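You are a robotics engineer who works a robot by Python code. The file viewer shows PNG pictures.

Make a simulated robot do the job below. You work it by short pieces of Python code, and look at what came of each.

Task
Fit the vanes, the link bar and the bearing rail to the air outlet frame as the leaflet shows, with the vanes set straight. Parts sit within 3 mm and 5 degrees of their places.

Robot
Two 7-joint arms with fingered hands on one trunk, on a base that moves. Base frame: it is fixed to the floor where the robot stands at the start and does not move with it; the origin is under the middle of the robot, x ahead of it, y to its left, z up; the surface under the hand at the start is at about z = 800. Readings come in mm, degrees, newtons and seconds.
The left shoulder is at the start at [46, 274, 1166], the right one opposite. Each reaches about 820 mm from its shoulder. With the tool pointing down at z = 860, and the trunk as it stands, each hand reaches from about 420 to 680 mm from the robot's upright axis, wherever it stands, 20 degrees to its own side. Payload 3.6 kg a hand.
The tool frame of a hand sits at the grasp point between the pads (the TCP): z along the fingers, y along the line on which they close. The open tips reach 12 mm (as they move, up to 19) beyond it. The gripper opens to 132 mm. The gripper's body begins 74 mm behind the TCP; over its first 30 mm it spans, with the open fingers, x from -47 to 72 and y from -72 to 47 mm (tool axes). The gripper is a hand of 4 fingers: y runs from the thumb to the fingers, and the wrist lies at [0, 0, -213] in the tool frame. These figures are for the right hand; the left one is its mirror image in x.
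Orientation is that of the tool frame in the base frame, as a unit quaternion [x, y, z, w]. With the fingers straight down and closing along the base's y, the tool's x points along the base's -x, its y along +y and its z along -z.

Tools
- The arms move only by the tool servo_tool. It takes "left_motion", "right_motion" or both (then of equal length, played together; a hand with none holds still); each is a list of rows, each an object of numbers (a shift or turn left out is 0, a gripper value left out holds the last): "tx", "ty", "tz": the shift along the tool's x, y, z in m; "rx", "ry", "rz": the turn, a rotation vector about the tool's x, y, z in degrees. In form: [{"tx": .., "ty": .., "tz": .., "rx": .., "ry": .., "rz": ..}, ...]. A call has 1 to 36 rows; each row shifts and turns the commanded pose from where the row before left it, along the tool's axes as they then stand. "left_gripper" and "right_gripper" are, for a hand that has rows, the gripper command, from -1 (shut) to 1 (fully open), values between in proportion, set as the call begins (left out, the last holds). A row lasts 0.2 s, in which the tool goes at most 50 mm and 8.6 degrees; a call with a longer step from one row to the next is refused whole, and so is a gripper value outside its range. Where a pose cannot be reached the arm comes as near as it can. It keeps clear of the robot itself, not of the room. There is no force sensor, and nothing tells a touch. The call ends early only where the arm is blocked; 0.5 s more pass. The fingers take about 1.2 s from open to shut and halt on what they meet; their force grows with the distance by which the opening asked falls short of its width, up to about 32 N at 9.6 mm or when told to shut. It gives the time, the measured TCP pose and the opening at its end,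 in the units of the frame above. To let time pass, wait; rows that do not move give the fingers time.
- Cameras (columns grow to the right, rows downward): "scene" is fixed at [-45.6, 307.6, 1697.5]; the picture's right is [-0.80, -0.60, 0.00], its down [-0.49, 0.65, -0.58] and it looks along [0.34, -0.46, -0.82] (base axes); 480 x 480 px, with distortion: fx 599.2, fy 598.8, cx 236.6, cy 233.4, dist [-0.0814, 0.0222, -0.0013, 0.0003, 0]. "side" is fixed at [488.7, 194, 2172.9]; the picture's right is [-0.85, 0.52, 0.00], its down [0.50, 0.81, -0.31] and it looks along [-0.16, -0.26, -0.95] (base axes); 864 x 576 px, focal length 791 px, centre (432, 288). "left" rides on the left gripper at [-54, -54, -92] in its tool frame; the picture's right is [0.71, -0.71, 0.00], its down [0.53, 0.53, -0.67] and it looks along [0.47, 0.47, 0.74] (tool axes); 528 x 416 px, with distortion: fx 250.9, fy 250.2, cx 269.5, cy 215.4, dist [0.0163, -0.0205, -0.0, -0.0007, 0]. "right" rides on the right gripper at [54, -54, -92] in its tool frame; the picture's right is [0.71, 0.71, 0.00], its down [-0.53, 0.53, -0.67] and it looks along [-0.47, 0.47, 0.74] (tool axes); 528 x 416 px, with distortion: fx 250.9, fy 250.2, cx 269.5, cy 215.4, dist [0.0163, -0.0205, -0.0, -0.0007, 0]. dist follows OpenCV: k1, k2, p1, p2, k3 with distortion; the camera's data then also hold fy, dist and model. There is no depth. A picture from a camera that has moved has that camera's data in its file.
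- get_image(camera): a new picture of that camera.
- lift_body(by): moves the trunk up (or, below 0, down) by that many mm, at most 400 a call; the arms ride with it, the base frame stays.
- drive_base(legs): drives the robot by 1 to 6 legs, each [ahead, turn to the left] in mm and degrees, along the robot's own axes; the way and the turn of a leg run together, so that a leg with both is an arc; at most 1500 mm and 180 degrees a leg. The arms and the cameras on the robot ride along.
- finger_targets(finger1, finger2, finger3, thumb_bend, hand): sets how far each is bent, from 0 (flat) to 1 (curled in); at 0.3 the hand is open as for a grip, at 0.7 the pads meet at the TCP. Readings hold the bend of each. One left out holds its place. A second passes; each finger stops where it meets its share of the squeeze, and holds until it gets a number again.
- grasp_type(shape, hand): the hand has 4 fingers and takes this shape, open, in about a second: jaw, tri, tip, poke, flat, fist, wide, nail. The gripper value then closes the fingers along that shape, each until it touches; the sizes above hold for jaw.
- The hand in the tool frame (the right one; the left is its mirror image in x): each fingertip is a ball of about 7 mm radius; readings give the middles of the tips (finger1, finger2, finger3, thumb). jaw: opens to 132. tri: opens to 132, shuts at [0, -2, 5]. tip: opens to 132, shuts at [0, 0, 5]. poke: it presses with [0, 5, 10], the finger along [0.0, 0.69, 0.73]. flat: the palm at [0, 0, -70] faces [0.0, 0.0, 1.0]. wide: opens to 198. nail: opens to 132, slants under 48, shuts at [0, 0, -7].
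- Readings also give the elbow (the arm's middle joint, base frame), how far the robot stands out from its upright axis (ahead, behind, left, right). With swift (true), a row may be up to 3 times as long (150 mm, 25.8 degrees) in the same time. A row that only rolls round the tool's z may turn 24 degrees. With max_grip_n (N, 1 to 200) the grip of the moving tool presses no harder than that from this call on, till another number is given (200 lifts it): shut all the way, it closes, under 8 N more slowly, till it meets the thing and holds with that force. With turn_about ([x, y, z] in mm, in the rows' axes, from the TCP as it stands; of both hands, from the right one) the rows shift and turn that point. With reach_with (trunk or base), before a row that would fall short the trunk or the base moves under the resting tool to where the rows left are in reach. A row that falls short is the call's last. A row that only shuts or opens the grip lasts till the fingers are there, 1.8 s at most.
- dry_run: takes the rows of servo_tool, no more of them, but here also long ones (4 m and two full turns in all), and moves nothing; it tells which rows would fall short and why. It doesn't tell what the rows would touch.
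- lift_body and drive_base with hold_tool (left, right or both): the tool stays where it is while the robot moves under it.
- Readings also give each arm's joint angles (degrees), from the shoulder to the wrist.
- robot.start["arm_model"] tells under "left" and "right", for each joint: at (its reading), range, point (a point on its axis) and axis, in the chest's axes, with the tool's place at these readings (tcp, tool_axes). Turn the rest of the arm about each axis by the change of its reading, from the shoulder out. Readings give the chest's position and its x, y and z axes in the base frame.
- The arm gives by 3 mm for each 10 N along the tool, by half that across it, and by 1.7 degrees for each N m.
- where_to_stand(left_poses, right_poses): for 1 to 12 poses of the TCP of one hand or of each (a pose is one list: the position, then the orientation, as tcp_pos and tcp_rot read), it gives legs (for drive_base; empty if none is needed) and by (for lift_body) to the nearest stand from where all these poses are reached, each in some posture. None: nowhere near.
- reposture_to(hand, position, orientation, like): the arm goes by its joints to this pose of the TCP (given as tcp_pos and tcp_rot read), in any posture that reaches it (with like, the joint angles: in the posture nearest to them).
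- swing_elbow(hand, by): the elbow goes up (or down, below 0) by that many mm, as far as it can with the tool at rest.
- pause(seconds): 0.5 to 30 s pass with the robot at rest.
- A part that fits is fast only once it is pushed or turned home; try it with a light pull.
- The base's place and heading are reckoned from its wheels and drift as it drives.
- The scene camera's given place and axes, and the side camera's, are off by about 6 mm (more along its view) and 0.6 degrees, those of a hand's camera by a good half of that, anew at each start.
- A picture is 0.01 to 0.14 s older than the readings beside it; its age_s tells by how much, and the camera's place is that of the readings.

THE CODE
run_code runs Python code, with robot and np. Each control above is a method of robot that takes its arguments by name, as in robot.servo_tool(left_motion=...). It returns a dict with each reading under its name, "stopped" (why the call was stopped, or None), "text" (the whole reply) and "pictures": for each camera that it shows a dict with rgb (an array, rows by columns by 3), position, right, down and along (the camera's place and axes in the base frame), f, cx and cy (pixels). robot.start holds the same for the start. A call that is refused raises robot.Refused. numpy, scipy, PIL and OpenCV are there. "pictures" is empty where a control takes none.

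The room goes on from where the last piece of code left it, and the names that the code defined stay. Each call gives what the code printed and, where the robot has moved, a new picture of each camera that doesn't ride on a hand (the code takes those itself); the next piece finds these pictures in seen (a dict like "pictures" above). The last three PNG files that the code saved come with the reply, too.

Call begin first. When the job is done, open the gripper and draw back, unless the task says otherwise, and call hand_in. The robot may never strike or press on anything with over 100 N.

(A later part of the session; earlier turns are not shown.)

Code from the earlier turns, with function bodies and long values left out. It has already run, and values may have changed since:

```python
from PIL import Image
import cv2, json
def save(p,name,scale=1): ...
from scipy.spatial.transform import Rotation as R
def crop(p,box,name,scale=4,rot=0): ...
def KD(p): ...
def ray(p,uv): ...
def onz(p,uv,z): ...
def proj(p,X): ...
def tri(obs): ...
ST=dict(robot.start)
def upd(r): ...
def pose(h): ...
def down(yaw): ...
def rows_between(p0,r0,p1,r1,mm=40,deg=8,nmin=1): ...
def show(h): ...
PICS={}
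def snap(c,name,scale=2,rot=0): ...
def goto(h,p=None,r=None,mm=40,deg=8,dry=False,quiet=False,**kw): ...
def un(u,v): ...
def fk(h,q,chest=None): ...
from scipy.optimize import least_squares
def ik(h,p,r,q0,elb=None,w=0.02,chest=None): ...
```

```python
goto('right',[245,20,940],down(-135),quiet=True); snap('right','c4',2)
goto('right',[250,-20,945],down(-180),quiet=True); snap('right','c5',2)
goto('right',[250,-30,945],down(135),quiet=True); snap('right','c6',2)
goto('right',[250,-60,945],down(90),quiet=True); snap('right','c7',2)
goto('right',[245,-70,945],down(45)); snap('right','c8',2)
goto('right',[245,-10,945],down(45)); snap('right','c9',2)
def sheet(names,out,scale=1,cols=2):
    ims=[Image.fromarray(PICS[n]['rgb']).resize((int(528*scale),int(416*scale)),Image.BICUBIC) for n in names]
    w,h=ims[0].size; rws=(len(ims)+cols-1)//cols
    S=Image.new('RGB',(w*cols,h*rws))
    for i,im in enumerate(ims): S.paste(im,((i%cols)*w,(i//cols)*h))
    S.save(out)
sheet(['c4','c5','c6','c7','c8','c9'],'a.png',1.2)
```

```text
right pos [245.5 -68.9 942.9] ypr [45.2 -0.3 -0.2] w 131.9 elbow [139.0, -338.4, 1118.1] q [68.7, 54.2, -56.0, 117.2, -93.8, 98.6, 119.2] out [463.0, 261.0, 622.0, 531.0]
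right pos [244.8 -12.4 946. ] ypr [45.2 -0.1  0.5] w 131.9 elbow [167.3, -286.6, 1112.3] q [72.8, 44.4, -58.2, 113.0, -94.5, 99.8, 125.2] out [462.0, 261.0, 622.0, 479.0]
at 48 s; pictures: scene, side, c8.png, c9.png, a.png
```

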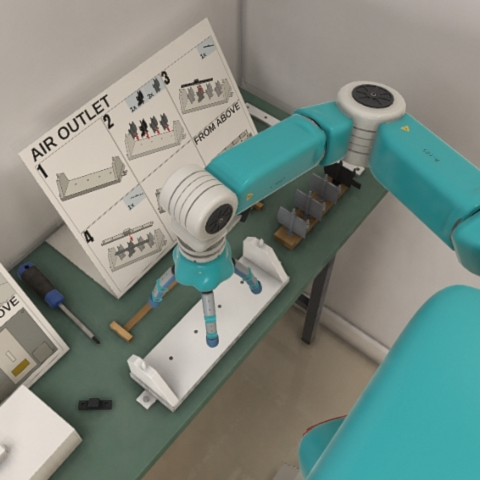

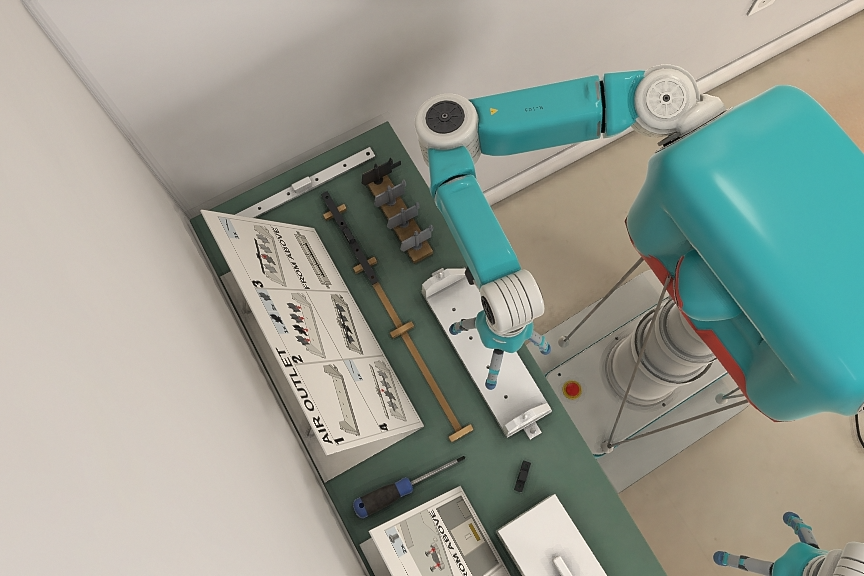

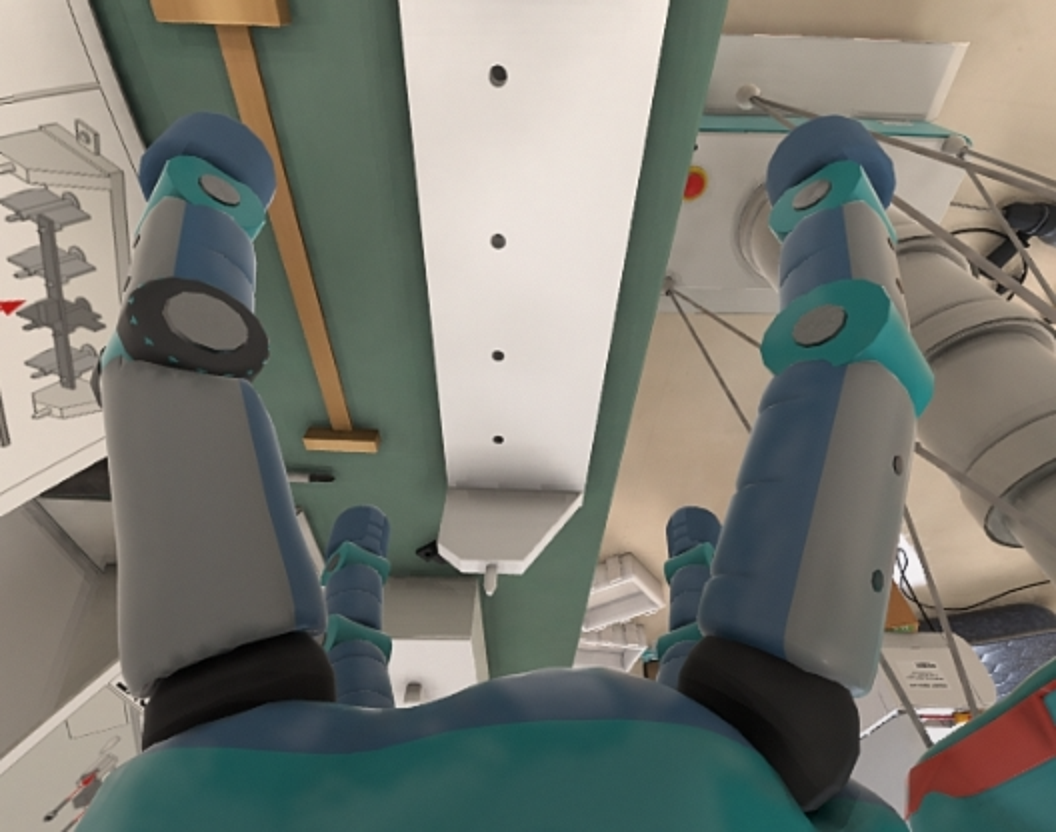

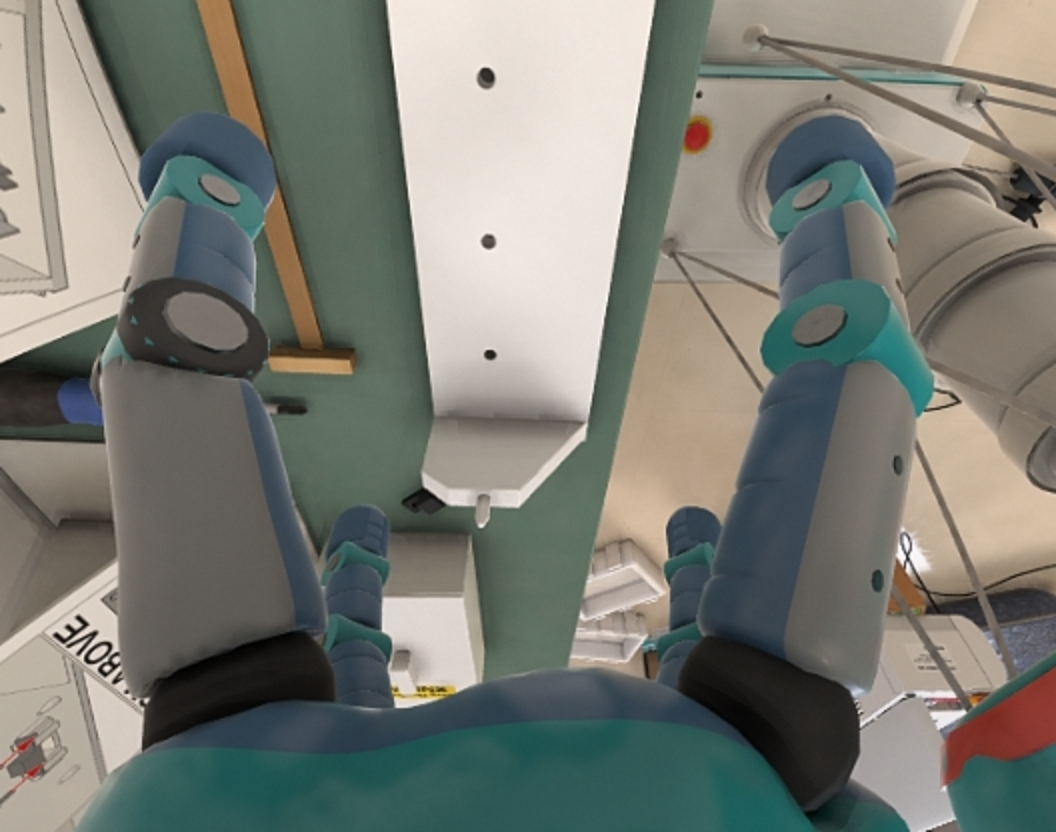

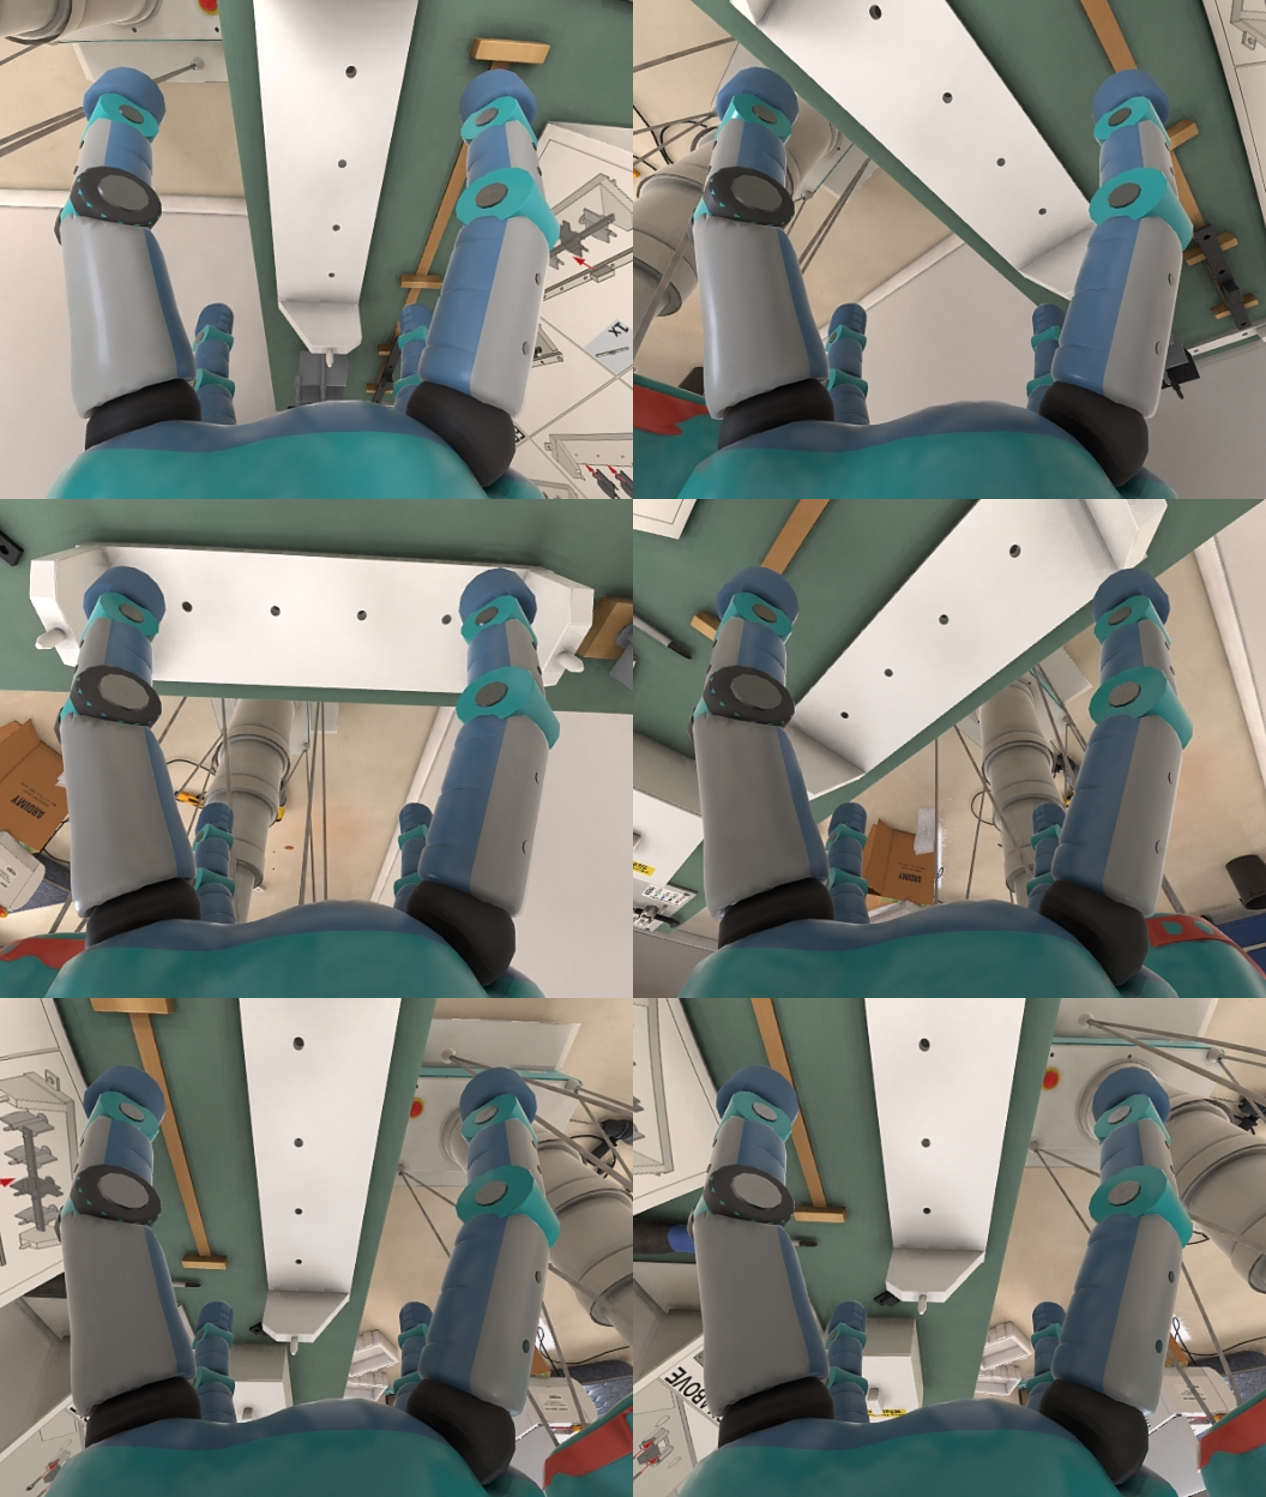

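```python
def blob(p,uv,rad=9,frac=0.5,dark=True):
    g=p['rgb'].astype(float).mean(2); u,v=int(round(uv[0])),int(round(uv[1]))
    S=8
    pad=np.pad(g,rad+1,mode='edge')[v+1:v+2*rad+2,u+1:u+2*rad+2]
    big=cv2.resize(pad,None,fx=S,fy=S,interpolation=cv2.INTER_CUBIC)
    if not dark: big=-big
    bg=np.median(big); c=big[(rad-4)*S:(rad+5)*S,(rad-4)*S:(rad+5)*S]; lo=c.min()
    m=(big<bg-(bg-lo)*frac).astype(np.uint8)
    n,lab,st,ce=cv2.connectedComponentsWithStats(m)
    iy,ix=np.unravel_index(c.argmin(),c.shape); k=lab[iy+(rad-4)*S,ix+(rad-4)*S]
    cnt=max(cv2.findContours((lab==k).astype(np.uint8),cv2.RETR_EXTERNAL,cv2.CHAIN_APPROX_NONE)[0],key=len)
    hull=cv2.convexHull(cnt); M=cv2.moments(hull)
    cx,cy=M['m10']/M['m00'],M['m01']/M['m00']
    return np.array([(cx+.5)/S-.5+u-rad,(cy+.5)/S-.5+v-rad]),2*np.sqrt(M['m00']/np.pi)/S,bg-lo
man={'c3':{1:(575/2,145/2),2:(563/2,286/2),3:(554/2,386/2)},
'c4':{0:(351/1.2,72/1.2),1:(342/1.2,163/1.2),2:(336/1.2,228/1.2),3:(332/1.2,275/1.2)},
'c5':{0:((875-633)/1.2,12/1.2),1:((947-633)/1.2,98/1.2),2:((1001-633)/1.2,162/1.2),3:((1042-633)/1.2,211/1.2)},
'c6':{0:(187/1.2,(607-499)/1.2),1:(275/1.2,(611-499)/1.2),2:(361/1.2,(615-499)/1.2),3:(446/1.2,(620-499)/1.2)},
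'c7':{3:((1015-633)/1.2,(551-499)/1.2),2:((944-633)/1.2,(620-499)/1.2),1:((889-633)/1.2,(673-499)/1.2),0:((844-633)/1.2,(715-499)/1.2)},
'c8':{3:(249,37.5),2:(249,120.5),1:(249,178),0:(249,219.5)},
'c9':{2:(243,39),1:(244,120.5),0:(245,177)}}
OBS=[]
for n,d in man.items():
    for k,uv in d.items():
        c,dia,con=blob(PICS[n],uv,9,0.3); OBS.append((n,'H%d'%k,c))
        if n in('c4','c6'): print(n,k,c,round(dia,1))
for k in range(4): print(tri([(PICS[n],c) for n,kk,c in OBS if kk=='H%d'%k]))
for n in man:
    p=PICS[n]; t,r=p['tcp']; print(n,r.inv().apply(p['position']-t),r.inv().apply(p['along'])*100,r.inv().apply(p['right'])*100)
```

```text
c4 0 [292.41  59.49] 9.6
c4 1 [285.02 136.09] 7.2
c4 2 [279.94 189.49] 5.8
c4 3 [276.13 228.88] 4.4
c6 0 [155.56  89.37] 8.5
c6 1 [229.21  92.92] 8.3
c6 2 [301.39  96.62] 8.1
c6 3 [372.04 100.06] 8.2
(array([266.58,  60.44, 816.22]), [4.1, 4.0, 1.8, 2.6, 4.0, 3.4])
(array([262.83,   0.89, 815.57]), [3.8, 3.5, 3.6, 1.8, 3.3, 4.5, 4.1])
(array([259.64, -58.93, 815.32]), [3.8, 3.4, 3.6, 1.9, 3.3, 4.3, 4.3])
(array([ 255.7 , -118.87,  814.37]), [3.1, 2.7, 2.7, 1.5, 3.7, 4.9])
c3 [ 55.29 -56.8  -92.4 ] [-47.37  47.31  74.3 ] [70.66 70.76 -0.02]
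c4 [ 54.51 -55.88 -91.39] [-47.29  47.19  74.41] [70.64 70.78  0.01]
c5 [ 53.35 -55.24 -92.28] [-47.31  47.31  74.31] [70.69 70.73 -0.02]
c6 [ 52.79 -54.63 -91.24] [-47.17  47.35  74.38] [70.85 70.57  0.  ]
c7 [ 52.28 -54.22 -92.4 ] [-47.12  47.21  74.5 ] [70.85 70.57  0.09]
c8 [ 55.59 -54.23 -92.14] [-47.21  47.34  74.37] [70.68 70.74 -0.15]
c9 [ 53.09 -52.96 -92.7 ] [-47.21  47.24  74.43] [70.74 70.69  0.01]
at 48 s; pictures: none, as the robot has not moved
```

```python
for i in range(3):
    upd(robot.pause(seconds=0.5)); t,r=pose('right')
    p=robot.get_image(camera='right')['pictures']['right']
    print(t,ST['right_tcp_rot'],ST['right_joint angles'],p['position'],r.inv().apply(p['position']-t),blob(p,(244,120.5),9,.3)[0],fk('right',ST['right_joint angles'])[0],ST['chest position'])
def camR(p): 
    M=np.stack([p['right'],p['down'],p['along']],1); return R.from_matrix(M)
def corr(p,x,y=None):
    Rc=camR(p); q=dict(p); pos=np.array(p['position'])+Rc.apply(x[:3]); Rn=Rc*R.from_rotvec(np.radians(x[3:6]))
    if y is not None:
        pos=pos+y[:3]; Rn=R.from_rotvec(np.radians(y[3:6]))*Rn
    M=Rn.as_matrix(); q.update(position=pos,right=M[:,0],down=M[:,1],along=M[:,2]); return q
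def bundle(OBS,sp=0.7,sr=0.08,spx=0.25,x0=np.zeros(6),verbose=True):
    views=sorted({o[0] for o in OBS}); pts=sorted({o[1] for o in OBS})
    X0=[tri([(PICS[n],c) for n,k,c in OBS if k==kk])[0] for kk in pts]
    nv=len(views)
    def f(z):
        x=z[:6]; Y=z[6:6+6*nv].reshape(-1,6); X=z[6+6*nv:].reshape(-1,3)
        cams={n:corr(PICS[n],x,Y[i]) for i,n in enumerate(views)}
        e=[(proj(cams[n],X[pts.index(k)])[0]-c)/spx for n,k,c in OBS]
        return np.concatenate(e+[(Y/np.array([sp]*3+[sr]*3)).ravel(),x[:3]/4,x[3:]/0.4])
    s=least_squares(f,np.concatenate([x0,np.zeros(6*nv),np.ravel(X0)]))
    z=s.x; C=np.linalg.inv(s.jac.T@s.jac); sd=np.sqrt(np.diag(C))
    if verbose:
        print('mount',z[:6],'sd',sd[:6],'rms px',np.sqrt(np.mean(s.fun[:2*len(OBS)]**2))*spx)
        for i,n in enumerate(views): print(n,z[6+6*i:12+6*i])
        for i,k in enumerate(pts): print(k,z[6+6*nv+3*i:9+6*nv+3*i],sd[6+6*nv+3*i:9+6*nv+3*i])
    return z[:6],{n:z[6+6*i:12+6*i] for i,n in enumerate(views)},{k:z[6+6*nv+3*i:9+6*nv+3*i] for i,k in enumerate(pts)}
MX,VY,PT=bundle(OBS)
```

```text
[244.8 -12.4 945.9] [-0.384, 0.923, 0.004, -0.001] [72.7, 44.4, -58.2, 113.0, -94.5, 99.8, 125.2] [ 245.4  -88.1 1038.1] [ 53.16 -53.03 -92.7 ] [243.72 120.52] [243.38 -11.75 947.66] [-147.6, 128.2, 1139.6]
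[244.8 -12.4 945.9] [-0.384, 0.923, 0.004, -0.001] [72.7, 44.4, -58.2, 113.0, -94.5, 99.8, 125.2] [ 245.4  -88.  1038.1] [ 53.09 -52.96 -92.7 ] [243.73 120.39] [243.38 -11.67 947.66] [-147.6, 128.3, 1139.6]
[244.8 -12.3 945.9] [-0.384, 0.923, 0.004, -0.001] [72.7, 44.4, -58.2, 113.0, -94.5, 99.8, 125.2] [ 245.4  -88.  1038.1] [ 53.16 -53.03 -92.7 ] [243.72 120.34] [243.38 -11.75 947.66] [-147.6, 128.2, 1139.6]
mount [ 3.35 -0.67 -0.81 -0.09  0.08  0.09] sd [1.18 2.9  3.1  0.2  0.3  0.32] rms px 0.05637467135441581
c3 [-0.08 -0.41 -0.22 -0.01  0.   -0.01]
c4 [-0.35  0.06  0.   -0.    0.02 -0.  ]
c5 [ 0.41 -0.21  0.09 -0.01 -0.02  0.01]
c6 [ 0.59  0.49  0.2   0.03 -0.03 -0.01]
c7 [-0.31 -0.16 -0.47 -0.02  0.01 -0.01]
c8 [ 0.    0.22  0.72  0.04 -0.    0.02]
c9 [-0.25  0.01 -0.33 -0.01  0.01 -0.  ]
H0 [266.05  59.98 813.82] [0.7  1.14 4.94]
H1 [262.93  -0.2  813.65] [0.46 0.49 4.93]
H2 [259.76 -60.61 813.66] [0.45 0.56 4.94]
H3 [ 256.59 -121.01  813.51] [0.69 1.22 4.95]
at 49 s; pictures: scene, side
```

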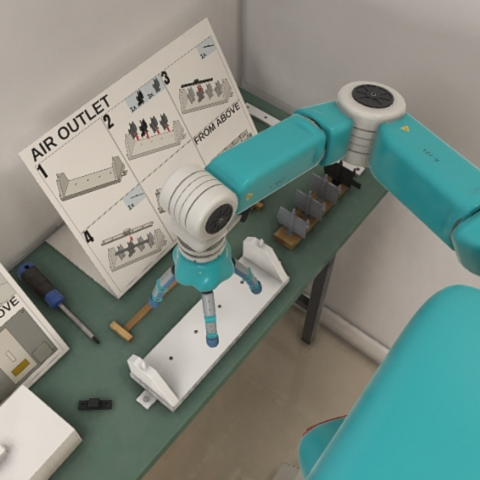

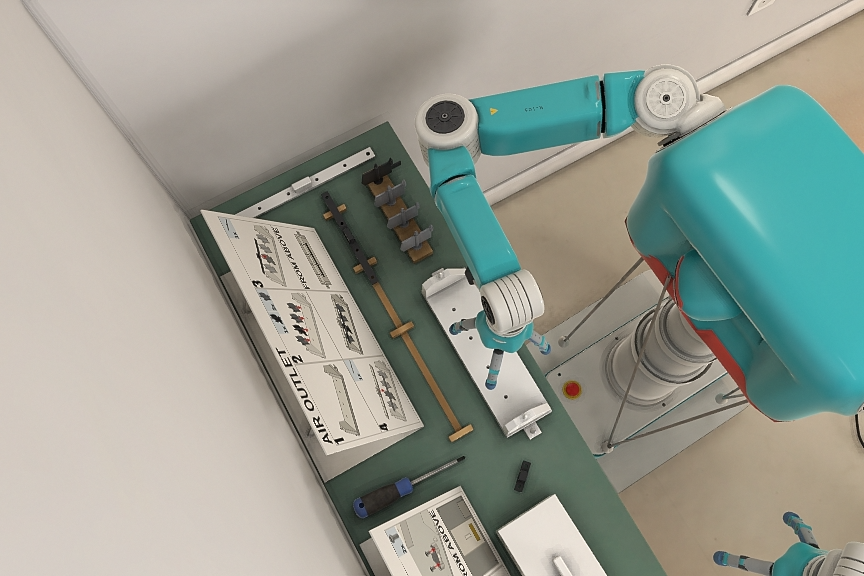

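```python
def tilt(yaw,ax,ang): return R.from_rotvec(np.array(ax,float)*np.radians(ang))*down(yaw)
goto('right',[255,-20,960],tilt(45,[1,0,0],-28),quiet=True); snap('right','c10',1)
goto('right',[255,-30,960],tilt(135,[0,1,0],-22),quiet=True); snap('right','c11',1)
goto('right',[250,-200,960],down(135),quiet=True); snap('right','c12',2)
goto('right',[255,-290,935],down(135)); p=snap('right','c13',2)
for n in ['c10','c11']:
    for k in range(4):
        uv=proj(corr(PICS[n],MX),PT['H%d'%k])[0]
        if 10<uv[1]<300 and 10<uv[0]<518:
            c,d,con=blob(PICS[n],uv,9,.3); print(n,k,uv,c,round(d,1),round(con))
sheet(['c10','c11'],'a.png',1.2)
```

```text
right pos [ 254.4 -288.8  933.6] ypr [135.1   0.1  -0. ] w 131.9 elbow [8.6, -428.9, 1224.7] q [84.4, 89.8, -90.0, 110.9, -81.0, 73.6, -8.8] out [519.0, 261.0, 622.0, 632.0]
c10 0 [256.91 249.04] [256.53 248.34] 6.0 159
c10 1 [259.09 195.94] [258.65 195.22] 6.3 206
c10 2 [261.53 136.6 ] [260.9  136.11] 6.6 195
c10 3 [264.25  70.01] [263.52  69.54] 7.4 188
c11 0 [178.24 151.99] [178.19 151.49] 6.7 198
c11 1 [238.31 155.24] [238.29 154.69] 6.5 211
c11 2 [297.84 158.45] [297.56 157.91] 6.6 187
c11 3 [356.83 161.55] [356.62 160.94] 6.6 180
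at 56 s; pictures: scene, side, c12.png, c13.png, a.png
```

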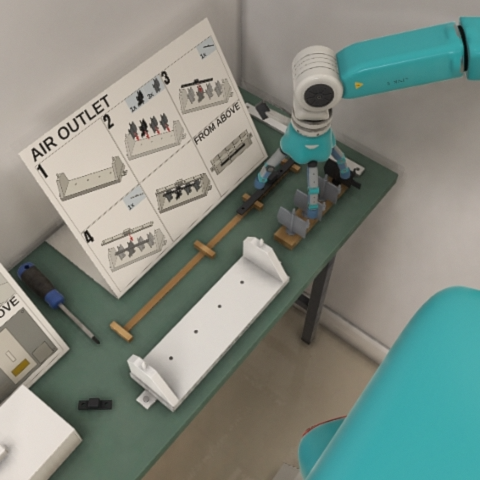

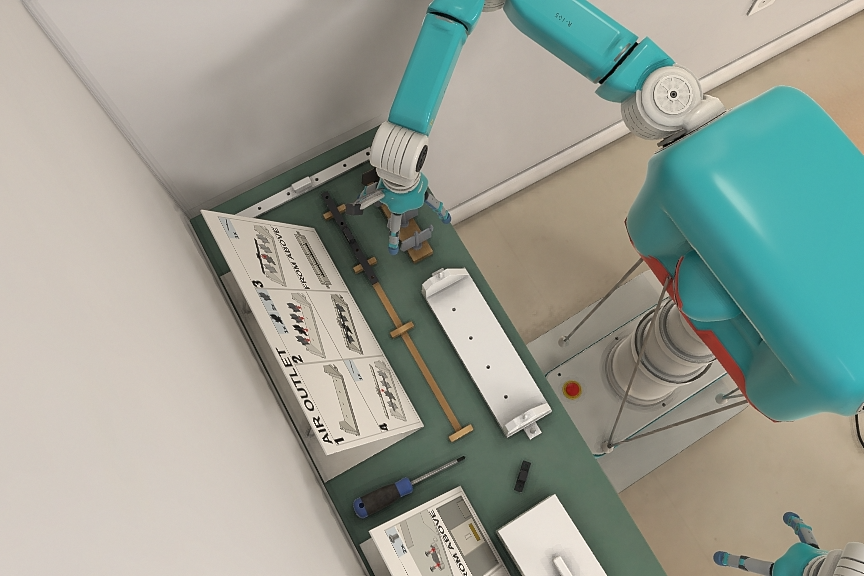

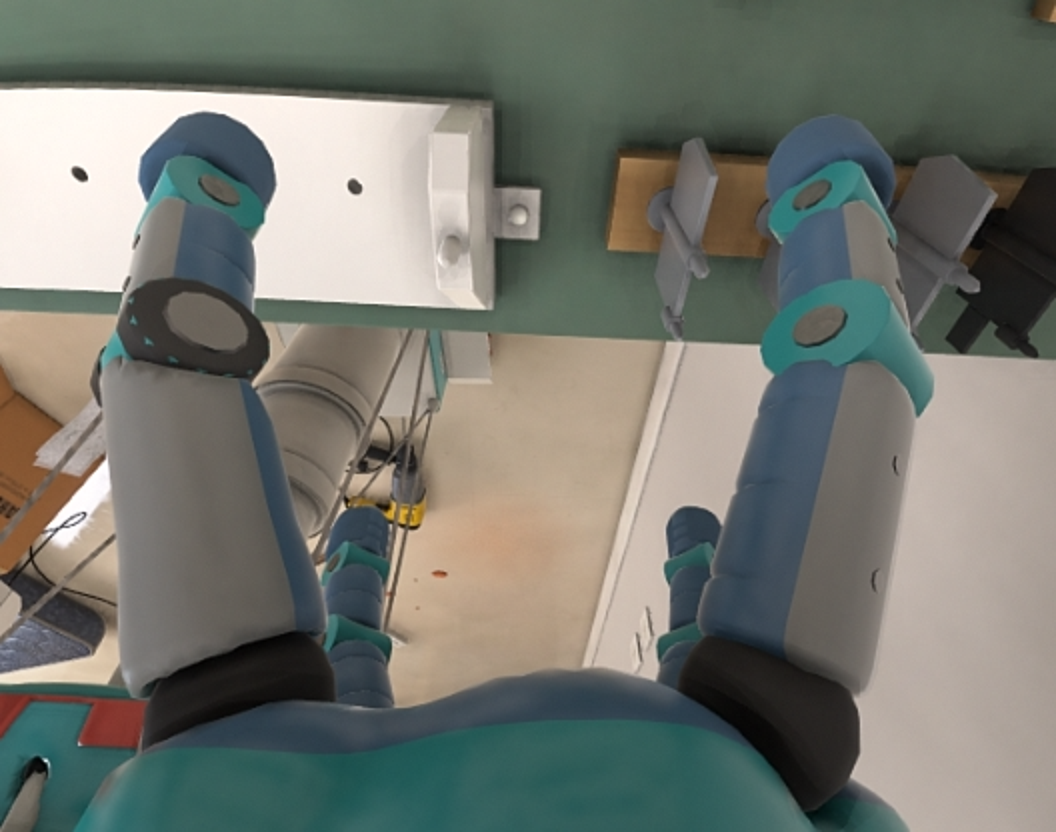

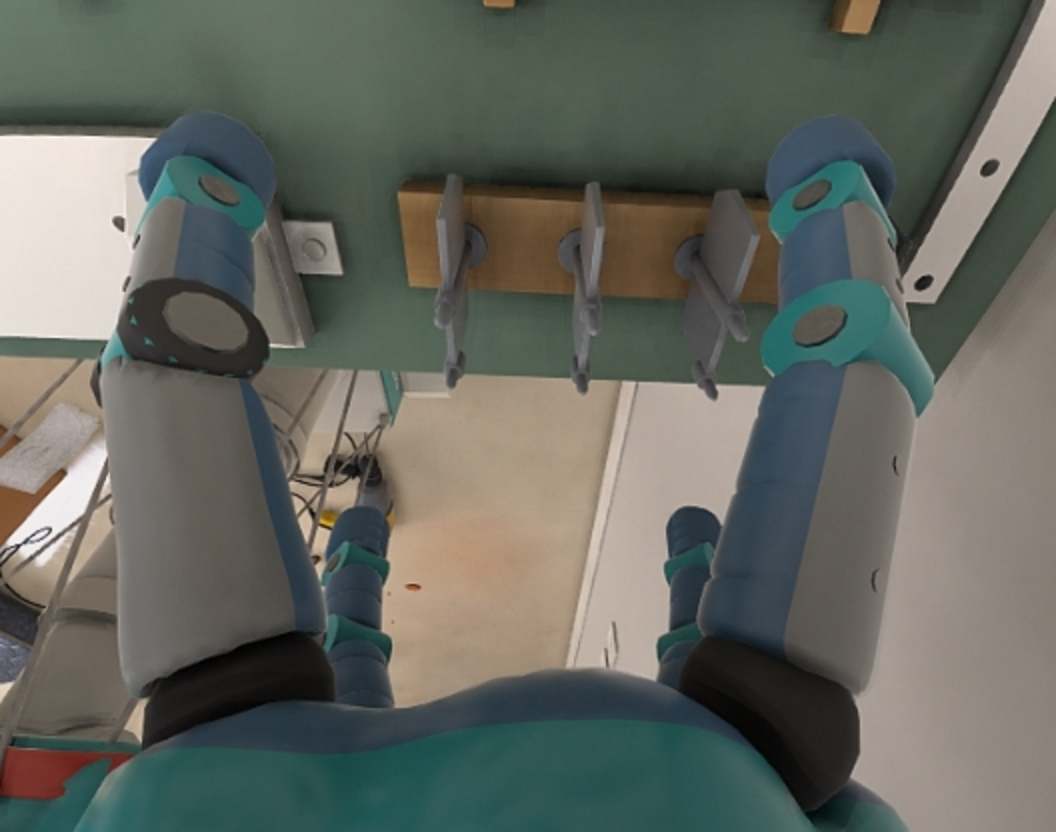

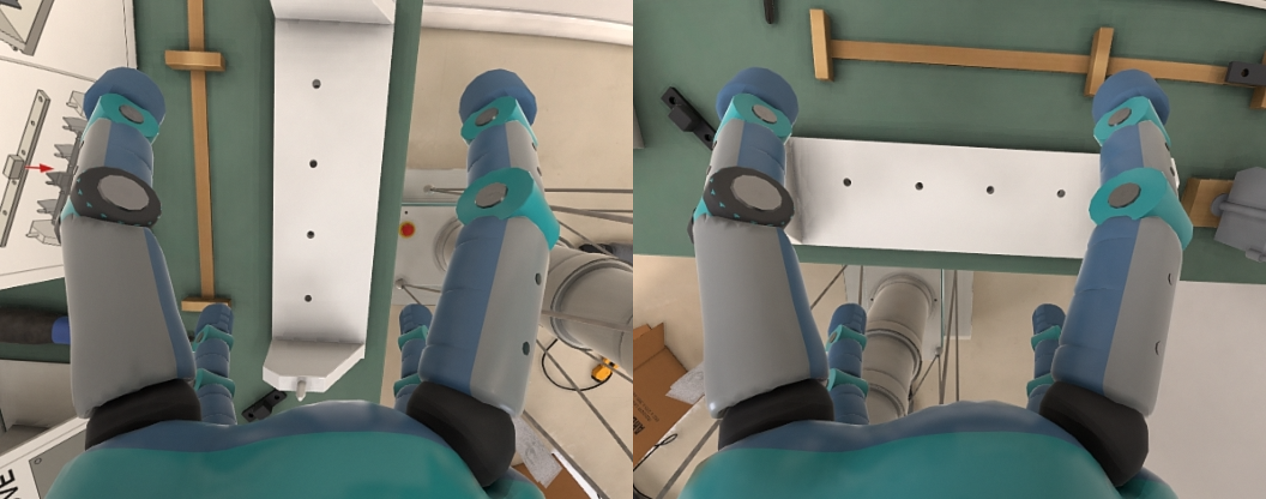

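```python
for n in ['c10','c11']:
    for k in range(4):
        uv=proj(corr(PICS[n],MX),PT['H%d'%k])[0]
        OBS.append((n,'H%d'%k,blob(PICS[n],uv,9,.3)[0]))
MX,VY,PT=bundle(OBS)
from PIL import ImageDraw
def zoom(p,box,name=None,S=8,gamma=1.0,marks=None,lines=None,step=10,gain=1.0):
    a=p['rgb'].astype(float)/255
    a=(np.clip((a*gain),0,1)**gamma*255).astype(np.uint8)
    im=Image.fromarray(a).crop(box); im=im.resize((im.width*S,im.height*S),Image.BICUBIC)
    d=ImageDraw.Draw(im)
    T=lambda uv:((uv[0]-box[0]+.5)*S,(uv[1]-box[1]+.5)*S)
    for u in range(-(-box[0]//step)*step,box[2],step):
        x=T((u,0))[0]; d.line([(x,0),(x,8)],fill=(255,255,0)); d.text((x+2,8),str(u),fill=(255,255,0))
        for v in range(-(-box[1]//step)*step,box[3],step):
            y=T((0,v))[1]; d.point([(x,y),(x+1,y),(x,y+1),(x+1,y+1)],fill=(255,255,0))
    for v in range(-(-box[1]//step)*step,box[3],step):
        y=T((0,v))[1]; d.line([(0,y),(8,y)],fill=(255,255,0)); d.text((10,y-5),str(v),fill=(255,255,0))
    for m in ([] if marks is None else marks):
        x,y=T(m); d.line([(x-5,y),(x+5,y)],fill=(255,0,0)); d.line([(x,y-5),(x,y+5)],fill=(255,0,0))
    for l in ([] if lines is None else lines):
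        d.line([T(m) for m in l],fill=(255,0,0))
    if name: im.save(name)
    return im
zoom(PICS['c2'],(220,50,340,265),'a.png',6,0.7)
zoom(PICS['c13'],(205,80,390,205),'b.png',7,0.7)
zoom(PICS['c1'],(210,140,300,295),'c.png',8,0.7)
```

```text
mount [ 3.04 -0.07 -1.24 -0.07  0.17  0.08] sd [0.83 1.24 1.95 0.19 0.21 0.29] rms px 0.0585370077802507
c10 [-0.29  0.11  0.41  0.01  0.02 -0.01]
c11 [-0.1  -0.04  0.26 -0.    0.01  0.  ]
c3 [-0.06 -0.45 -0.26 -0.01  0.   -0.01]
c4 [-0.38 -0.03 -0.02 -0.01  0.02 -0.  ]
c5 [ 0.41 -0.25 -0.04 -0.01 -0.02  0.01]
c6 [ 0.63  0.49  0.06  0.03 -0.03 -0.01]
c7 [-0.21 -0.1  -0.56 -0.02  0.01 -0.01]
c8 [ 0.15  0.29  0.61  0.03 -0.01  0.02]
c9 [-0.17 -0.02 -0.47 -0.02  0.01 -0.  ]
H0 [265.99  59.81 814.67] [0.64 1.   1.99]
H1 [262.95  -0.29 814.56] [0.41 0.43 1.99]
H2 [259.86 -60.57 814.63] [0.37 0.52 1.97]
H3 [ 256.76 -120.87  814.51] [0.57 1.11 1.95]
at 56 s; pictures: a.png, b.png, c.png
```

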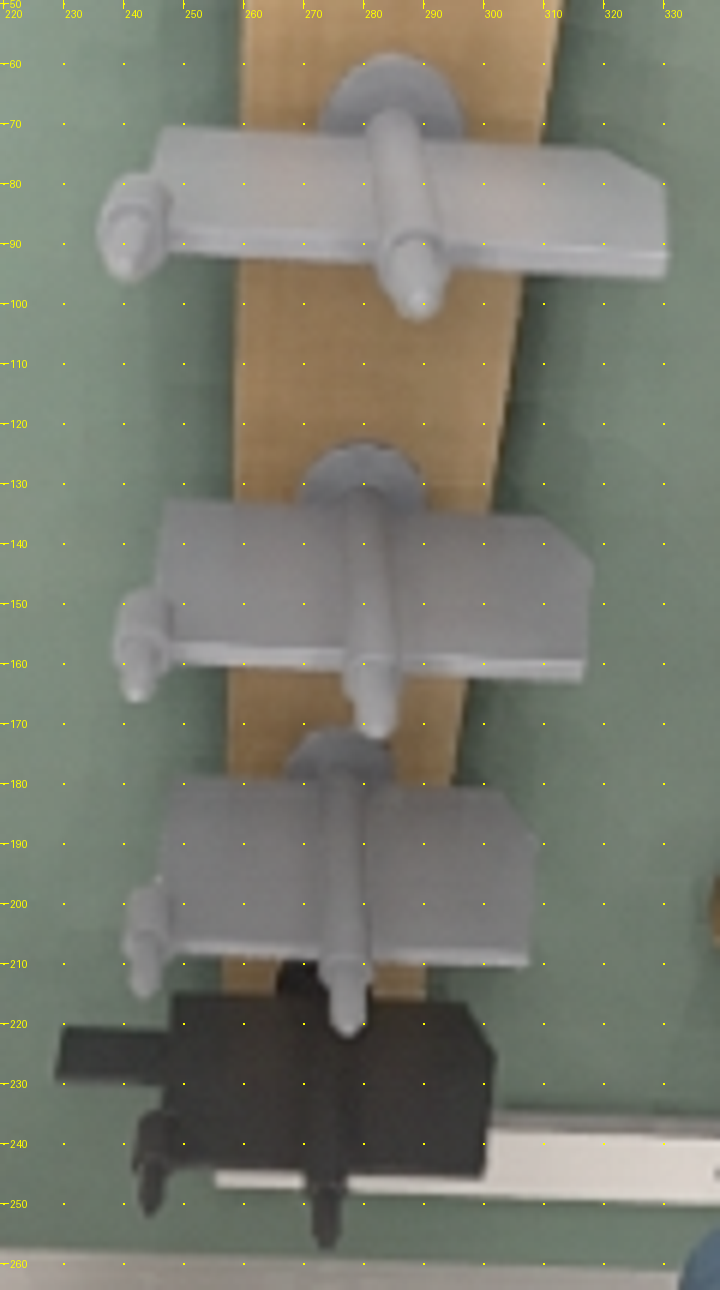

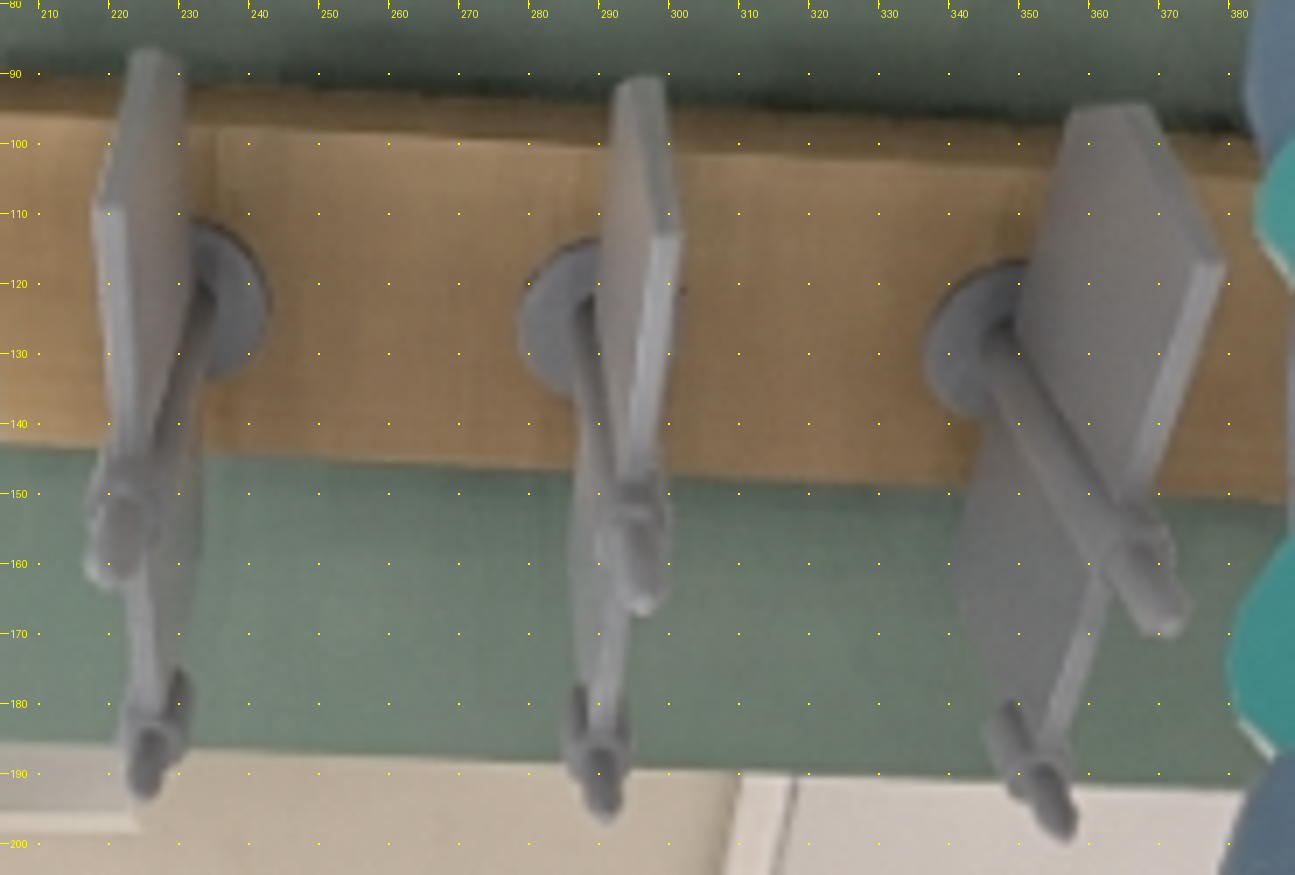

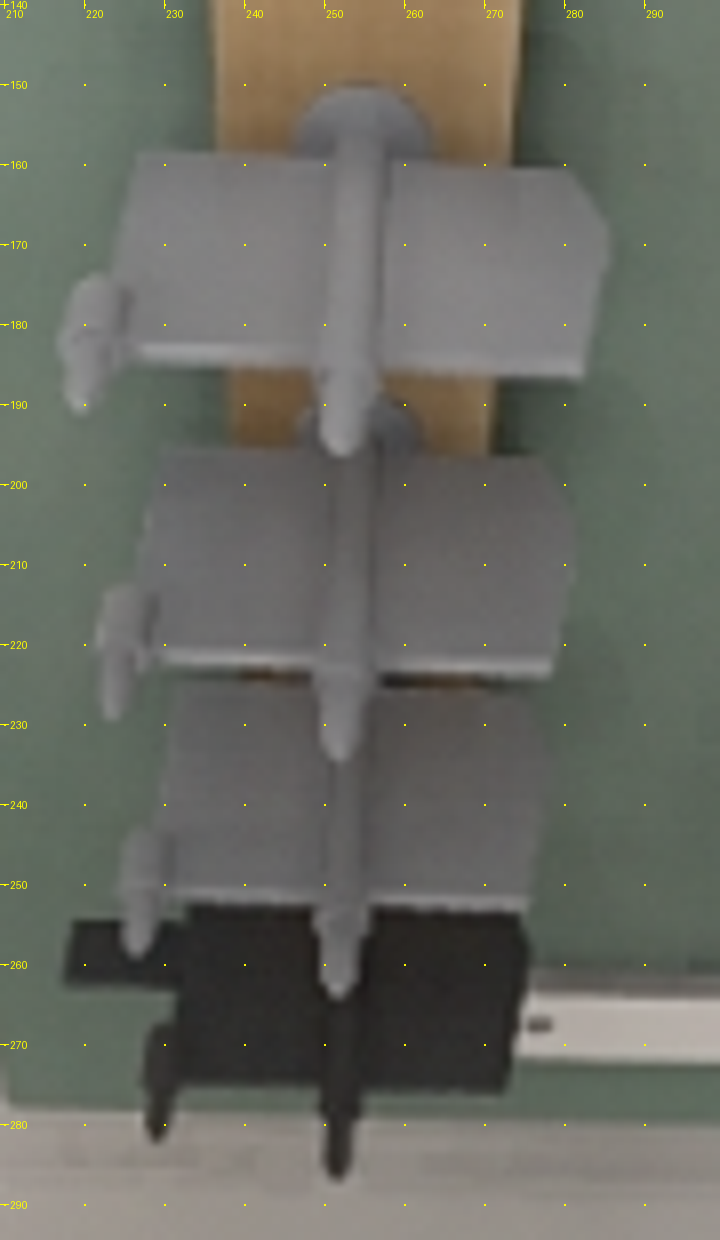

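```python
def C(n): return corr(PICS[n],MX,VY.get(n))
def T(**k): 
    X,e=tri([(C(n),uv) for n,uv in k.items()]); return X.round(1),e
print('top A',T(c2=(289,100.3),c13=(219.5,161.5),c1=(252,195.3)))
print('top B',T(c2=(282,170.8),c13=(296.2,165.6),c1=(251.8,233.6)))
print('top C',T(c2=(277.3,221),c13=(371,168.8),c1=(251.7,263.5)))
print('top K',T(c2=(273.7,256.8),c1=(251.6,286.3)))
print('crank A',T(c2=(240.5,94.3),c13=(225.2,192.7),c1=(219.4,190.3)))
print('crank B',T(c2=(241.8,165),c13=(291,196),c1=(223.4,228.7)))
print('crank C',T(c2=(243.2,214.8),c13=(356.5,198.6),c1=(226.4,258.5)))
print('crank K',T(c2=(244.3,251.3),c1=(229,281.4)))
print('blade top rear A',T(c2=(330.6,93.2),c13=(219.8,108.8),c1=(282.4,185.7)))
print('blade top rear B',T(c2=(316.6,161.2),c13=(299.6,113),c1=(278.4,223.2)))
print('blade top rear C',T(c2=(307.3,209),c13=(377.3,117),c1=(275.4,252.2)))
print('collar A',T(c2=(284.7,69.5),c13=(231.5,122.5),c1=(254.6,157)))
print('collar B',T(c2=(279.7,132),c13=(290,125)))
print('blade bottom front A',T(c2=(246.5,70.7),c1=(226.6,158.4)))
print('shaft shoulder A',T(c2=(288.4,93),c13=(221.7,153),c1=(252.5,187.5)))
print('crank shoulder A',T(c2=(241.3,88.3),c13=(226.5,185.3),c1=(220.3,182.7)))
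print('rack corner',T(c2=(261,33),c13=(204.5,143),c1=(237,136)))
print('dowel R',T(c1=(254.5,92.5),c3=(275.5,274),c12=(224,131)))
print('dowel L',T(c8=(245,296.5),c9=(240.5,262.5),c6=(40/1.2,(643-499)/1.2)))
for uv in [(435,517),(690,521),(980,530)]: print('table edge',onz(C('c2'),(uv[0]/2,uv[1]/2),800))
for n,uv in [('c13',(620,385)),('c13',(568,665)),('c12',(668,343)),('c12',(586,665)),('c2',(10,180)),('c2',(385,197))]: print('floor',onz(C(n),(uv[0]/2,uv[1]/2),0))
zoom(PICS['c1'],(180,40,320,110),'a.png',8,2.0)
zoom(PICS['c9'],(200,200,310,275),'b.png',8,1.5)
```

```text
top A (array([ 248.5, -260.8,  881. ]), [0.2, 0.5, 0.3])
top B (array([ 245.9, -310.8,  881.3]), [0.3, 0.2, 0.3])
top C (array([ 243.5, -360.8,  882.1]), [0.2, 0.4, 0.2])
top K (array([ 240.8, -412.4,  880.4]), [0.0, 0.0])
crank A (array([ 218.3, -259.8,  874.3]), [0.5, 0.4, 0.5])
crank B (array([ 215.7, -309.6,  875.1]), [0.4, 0.3, 0.4])
crank C (array([ 213.2, -359.9,  875.2]), [0.2, 0.2, 0.2])
crank K (array([ 210.1, -413.9,  871.8]), [0.1, 0.1])
blade top rear A (array([ 276.8, -261.9,  864.6]), [0.6, 0.3, 0.3])
blade top rear B (array([ 274.1, -312.3,  864.5]), [0.2, 0.1, 0.2])
blade top rear C (array([ 271.6, -362.4,  864.3]), [0.2, 0.2, 0.0])
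collar A (array([ 248.2, -259.9,  812.6]), [1.8, 1.3, 0.6])
collar B (array([ 245.8, -310.9,  812.4]), [0.6, 0.6])
blade bottom front A (array([ 218.6, -257.3,  821.3]), [0.1, 0.1])
shaft shoulder A (array([ 248.6, -260.4,  869.4]), [0.4, 0.3, 0.5])
crank shoulder A (array([ 217.7, -259.3,  863.3]), [0.5, 0.2, 0.4])
rack corner (array([ 230.4, -234.8,  814.9]), [0.9, 0.7, 0.7])
dowel R (array([ 254.5, -172.1,  887.3]), [0.2, 0.3, 0.4])
dowel L (array([268.6, 109.9, 887.6]), [0.7, 0.8, 1.4])
table edge [ 157.23 -516.05  800.  ]
table edge [ 353.12 -520.78  800.  ]
table edge [ 584.77 -532.26  800.  ]
floor [-430.99 -505.19    0.  ]
floor [-2070.05  -437.8      0.  ]
floor [-341.49 -517.57    0.  ]
floor [-2204.92  -437.01     0.  ]
floor [-791.12 -486.05    0.  ]
floor [ -64.72 -525.04    0.  ]
at 56 s; pictures: a.png, b.png
```

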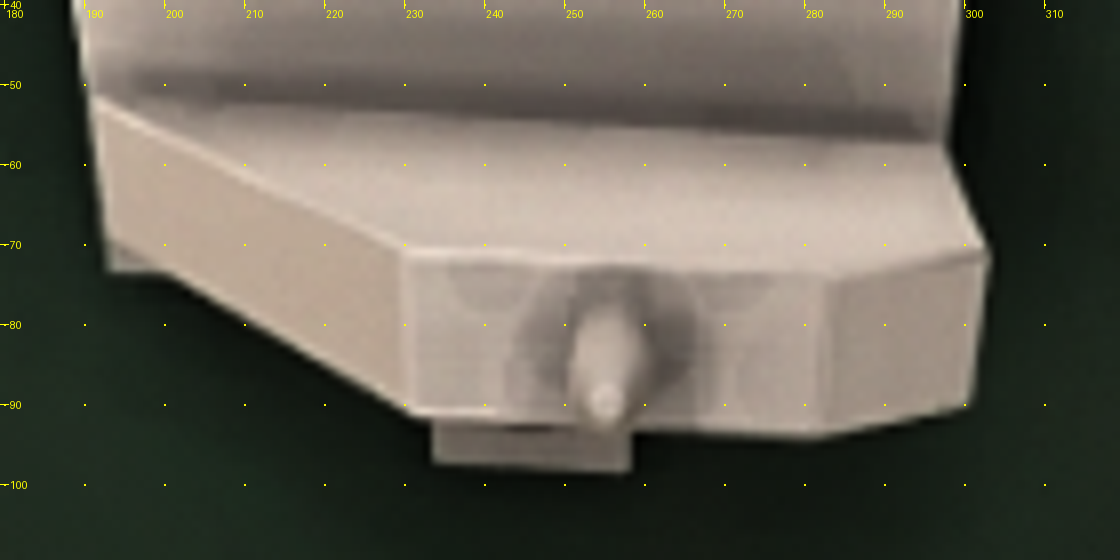

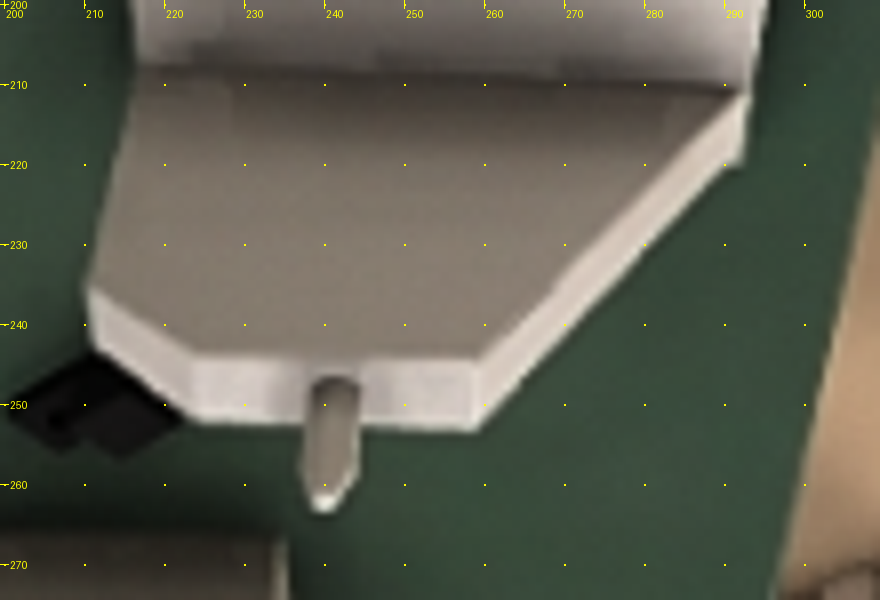

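```python
goto('right',[250,-250,1000],down(135),quiet=True)
goto('right',[220,-100,1060],down(135))
o=upd(robot.drive_base(legs=[[0,30],[90,0],[0,-30],[-55,0]]))
print(ST['robot x, y, heading']); show('left'); show('right')
goto('right',[250,-30,950],down(135)); p=snap('right','d1',2)
```

```text
right pos [ 220.8 -100.2 1060.9] ypr [135.    0.1  -0. ] w 131.9 elbow [92.2, -354.9, 1280.2] q [104.6, 71.6, -81.4, 120.2, -67.6, 86.5, 24.0] out [483.0, 261.0, 622.0, 554.0]
[-132.5, 172.8, 0.2]
left pos [ 174.8  506.8 1128.8] ypr [40.2  0.   0.3] w 131.9 elbow [25.9, 731.3, 1238.2] q [78.5, 89.9, -38.4, 125.8, -58.7, 108.5, 12.7] out [484.0, 254.0, 622.0, 554.0]
right pos [ 245.5  -51.4 1058.4] ypr [135.3   0.1  -0. ] w 131.9 elbow [114.8, -309.8, 1280.1] q [104.5, 71.7, -81.2, 120.2, -67.6, 86.5, 24.0] out [484.0, 254.0, 622.0, 554.0]
right pos [247.2 -29.  950.3] ypr [135.3   0.1   0.1] w 131.9 elbow [150.8, -295.4, 1235.2] q [94.6, 64.0, -88.3, 122.6, -82.3, 75.5, 30.8] out [487.0, 256.0, 622.0, 539.0]
at 64 s; pictures: scene, side, d1.png
```

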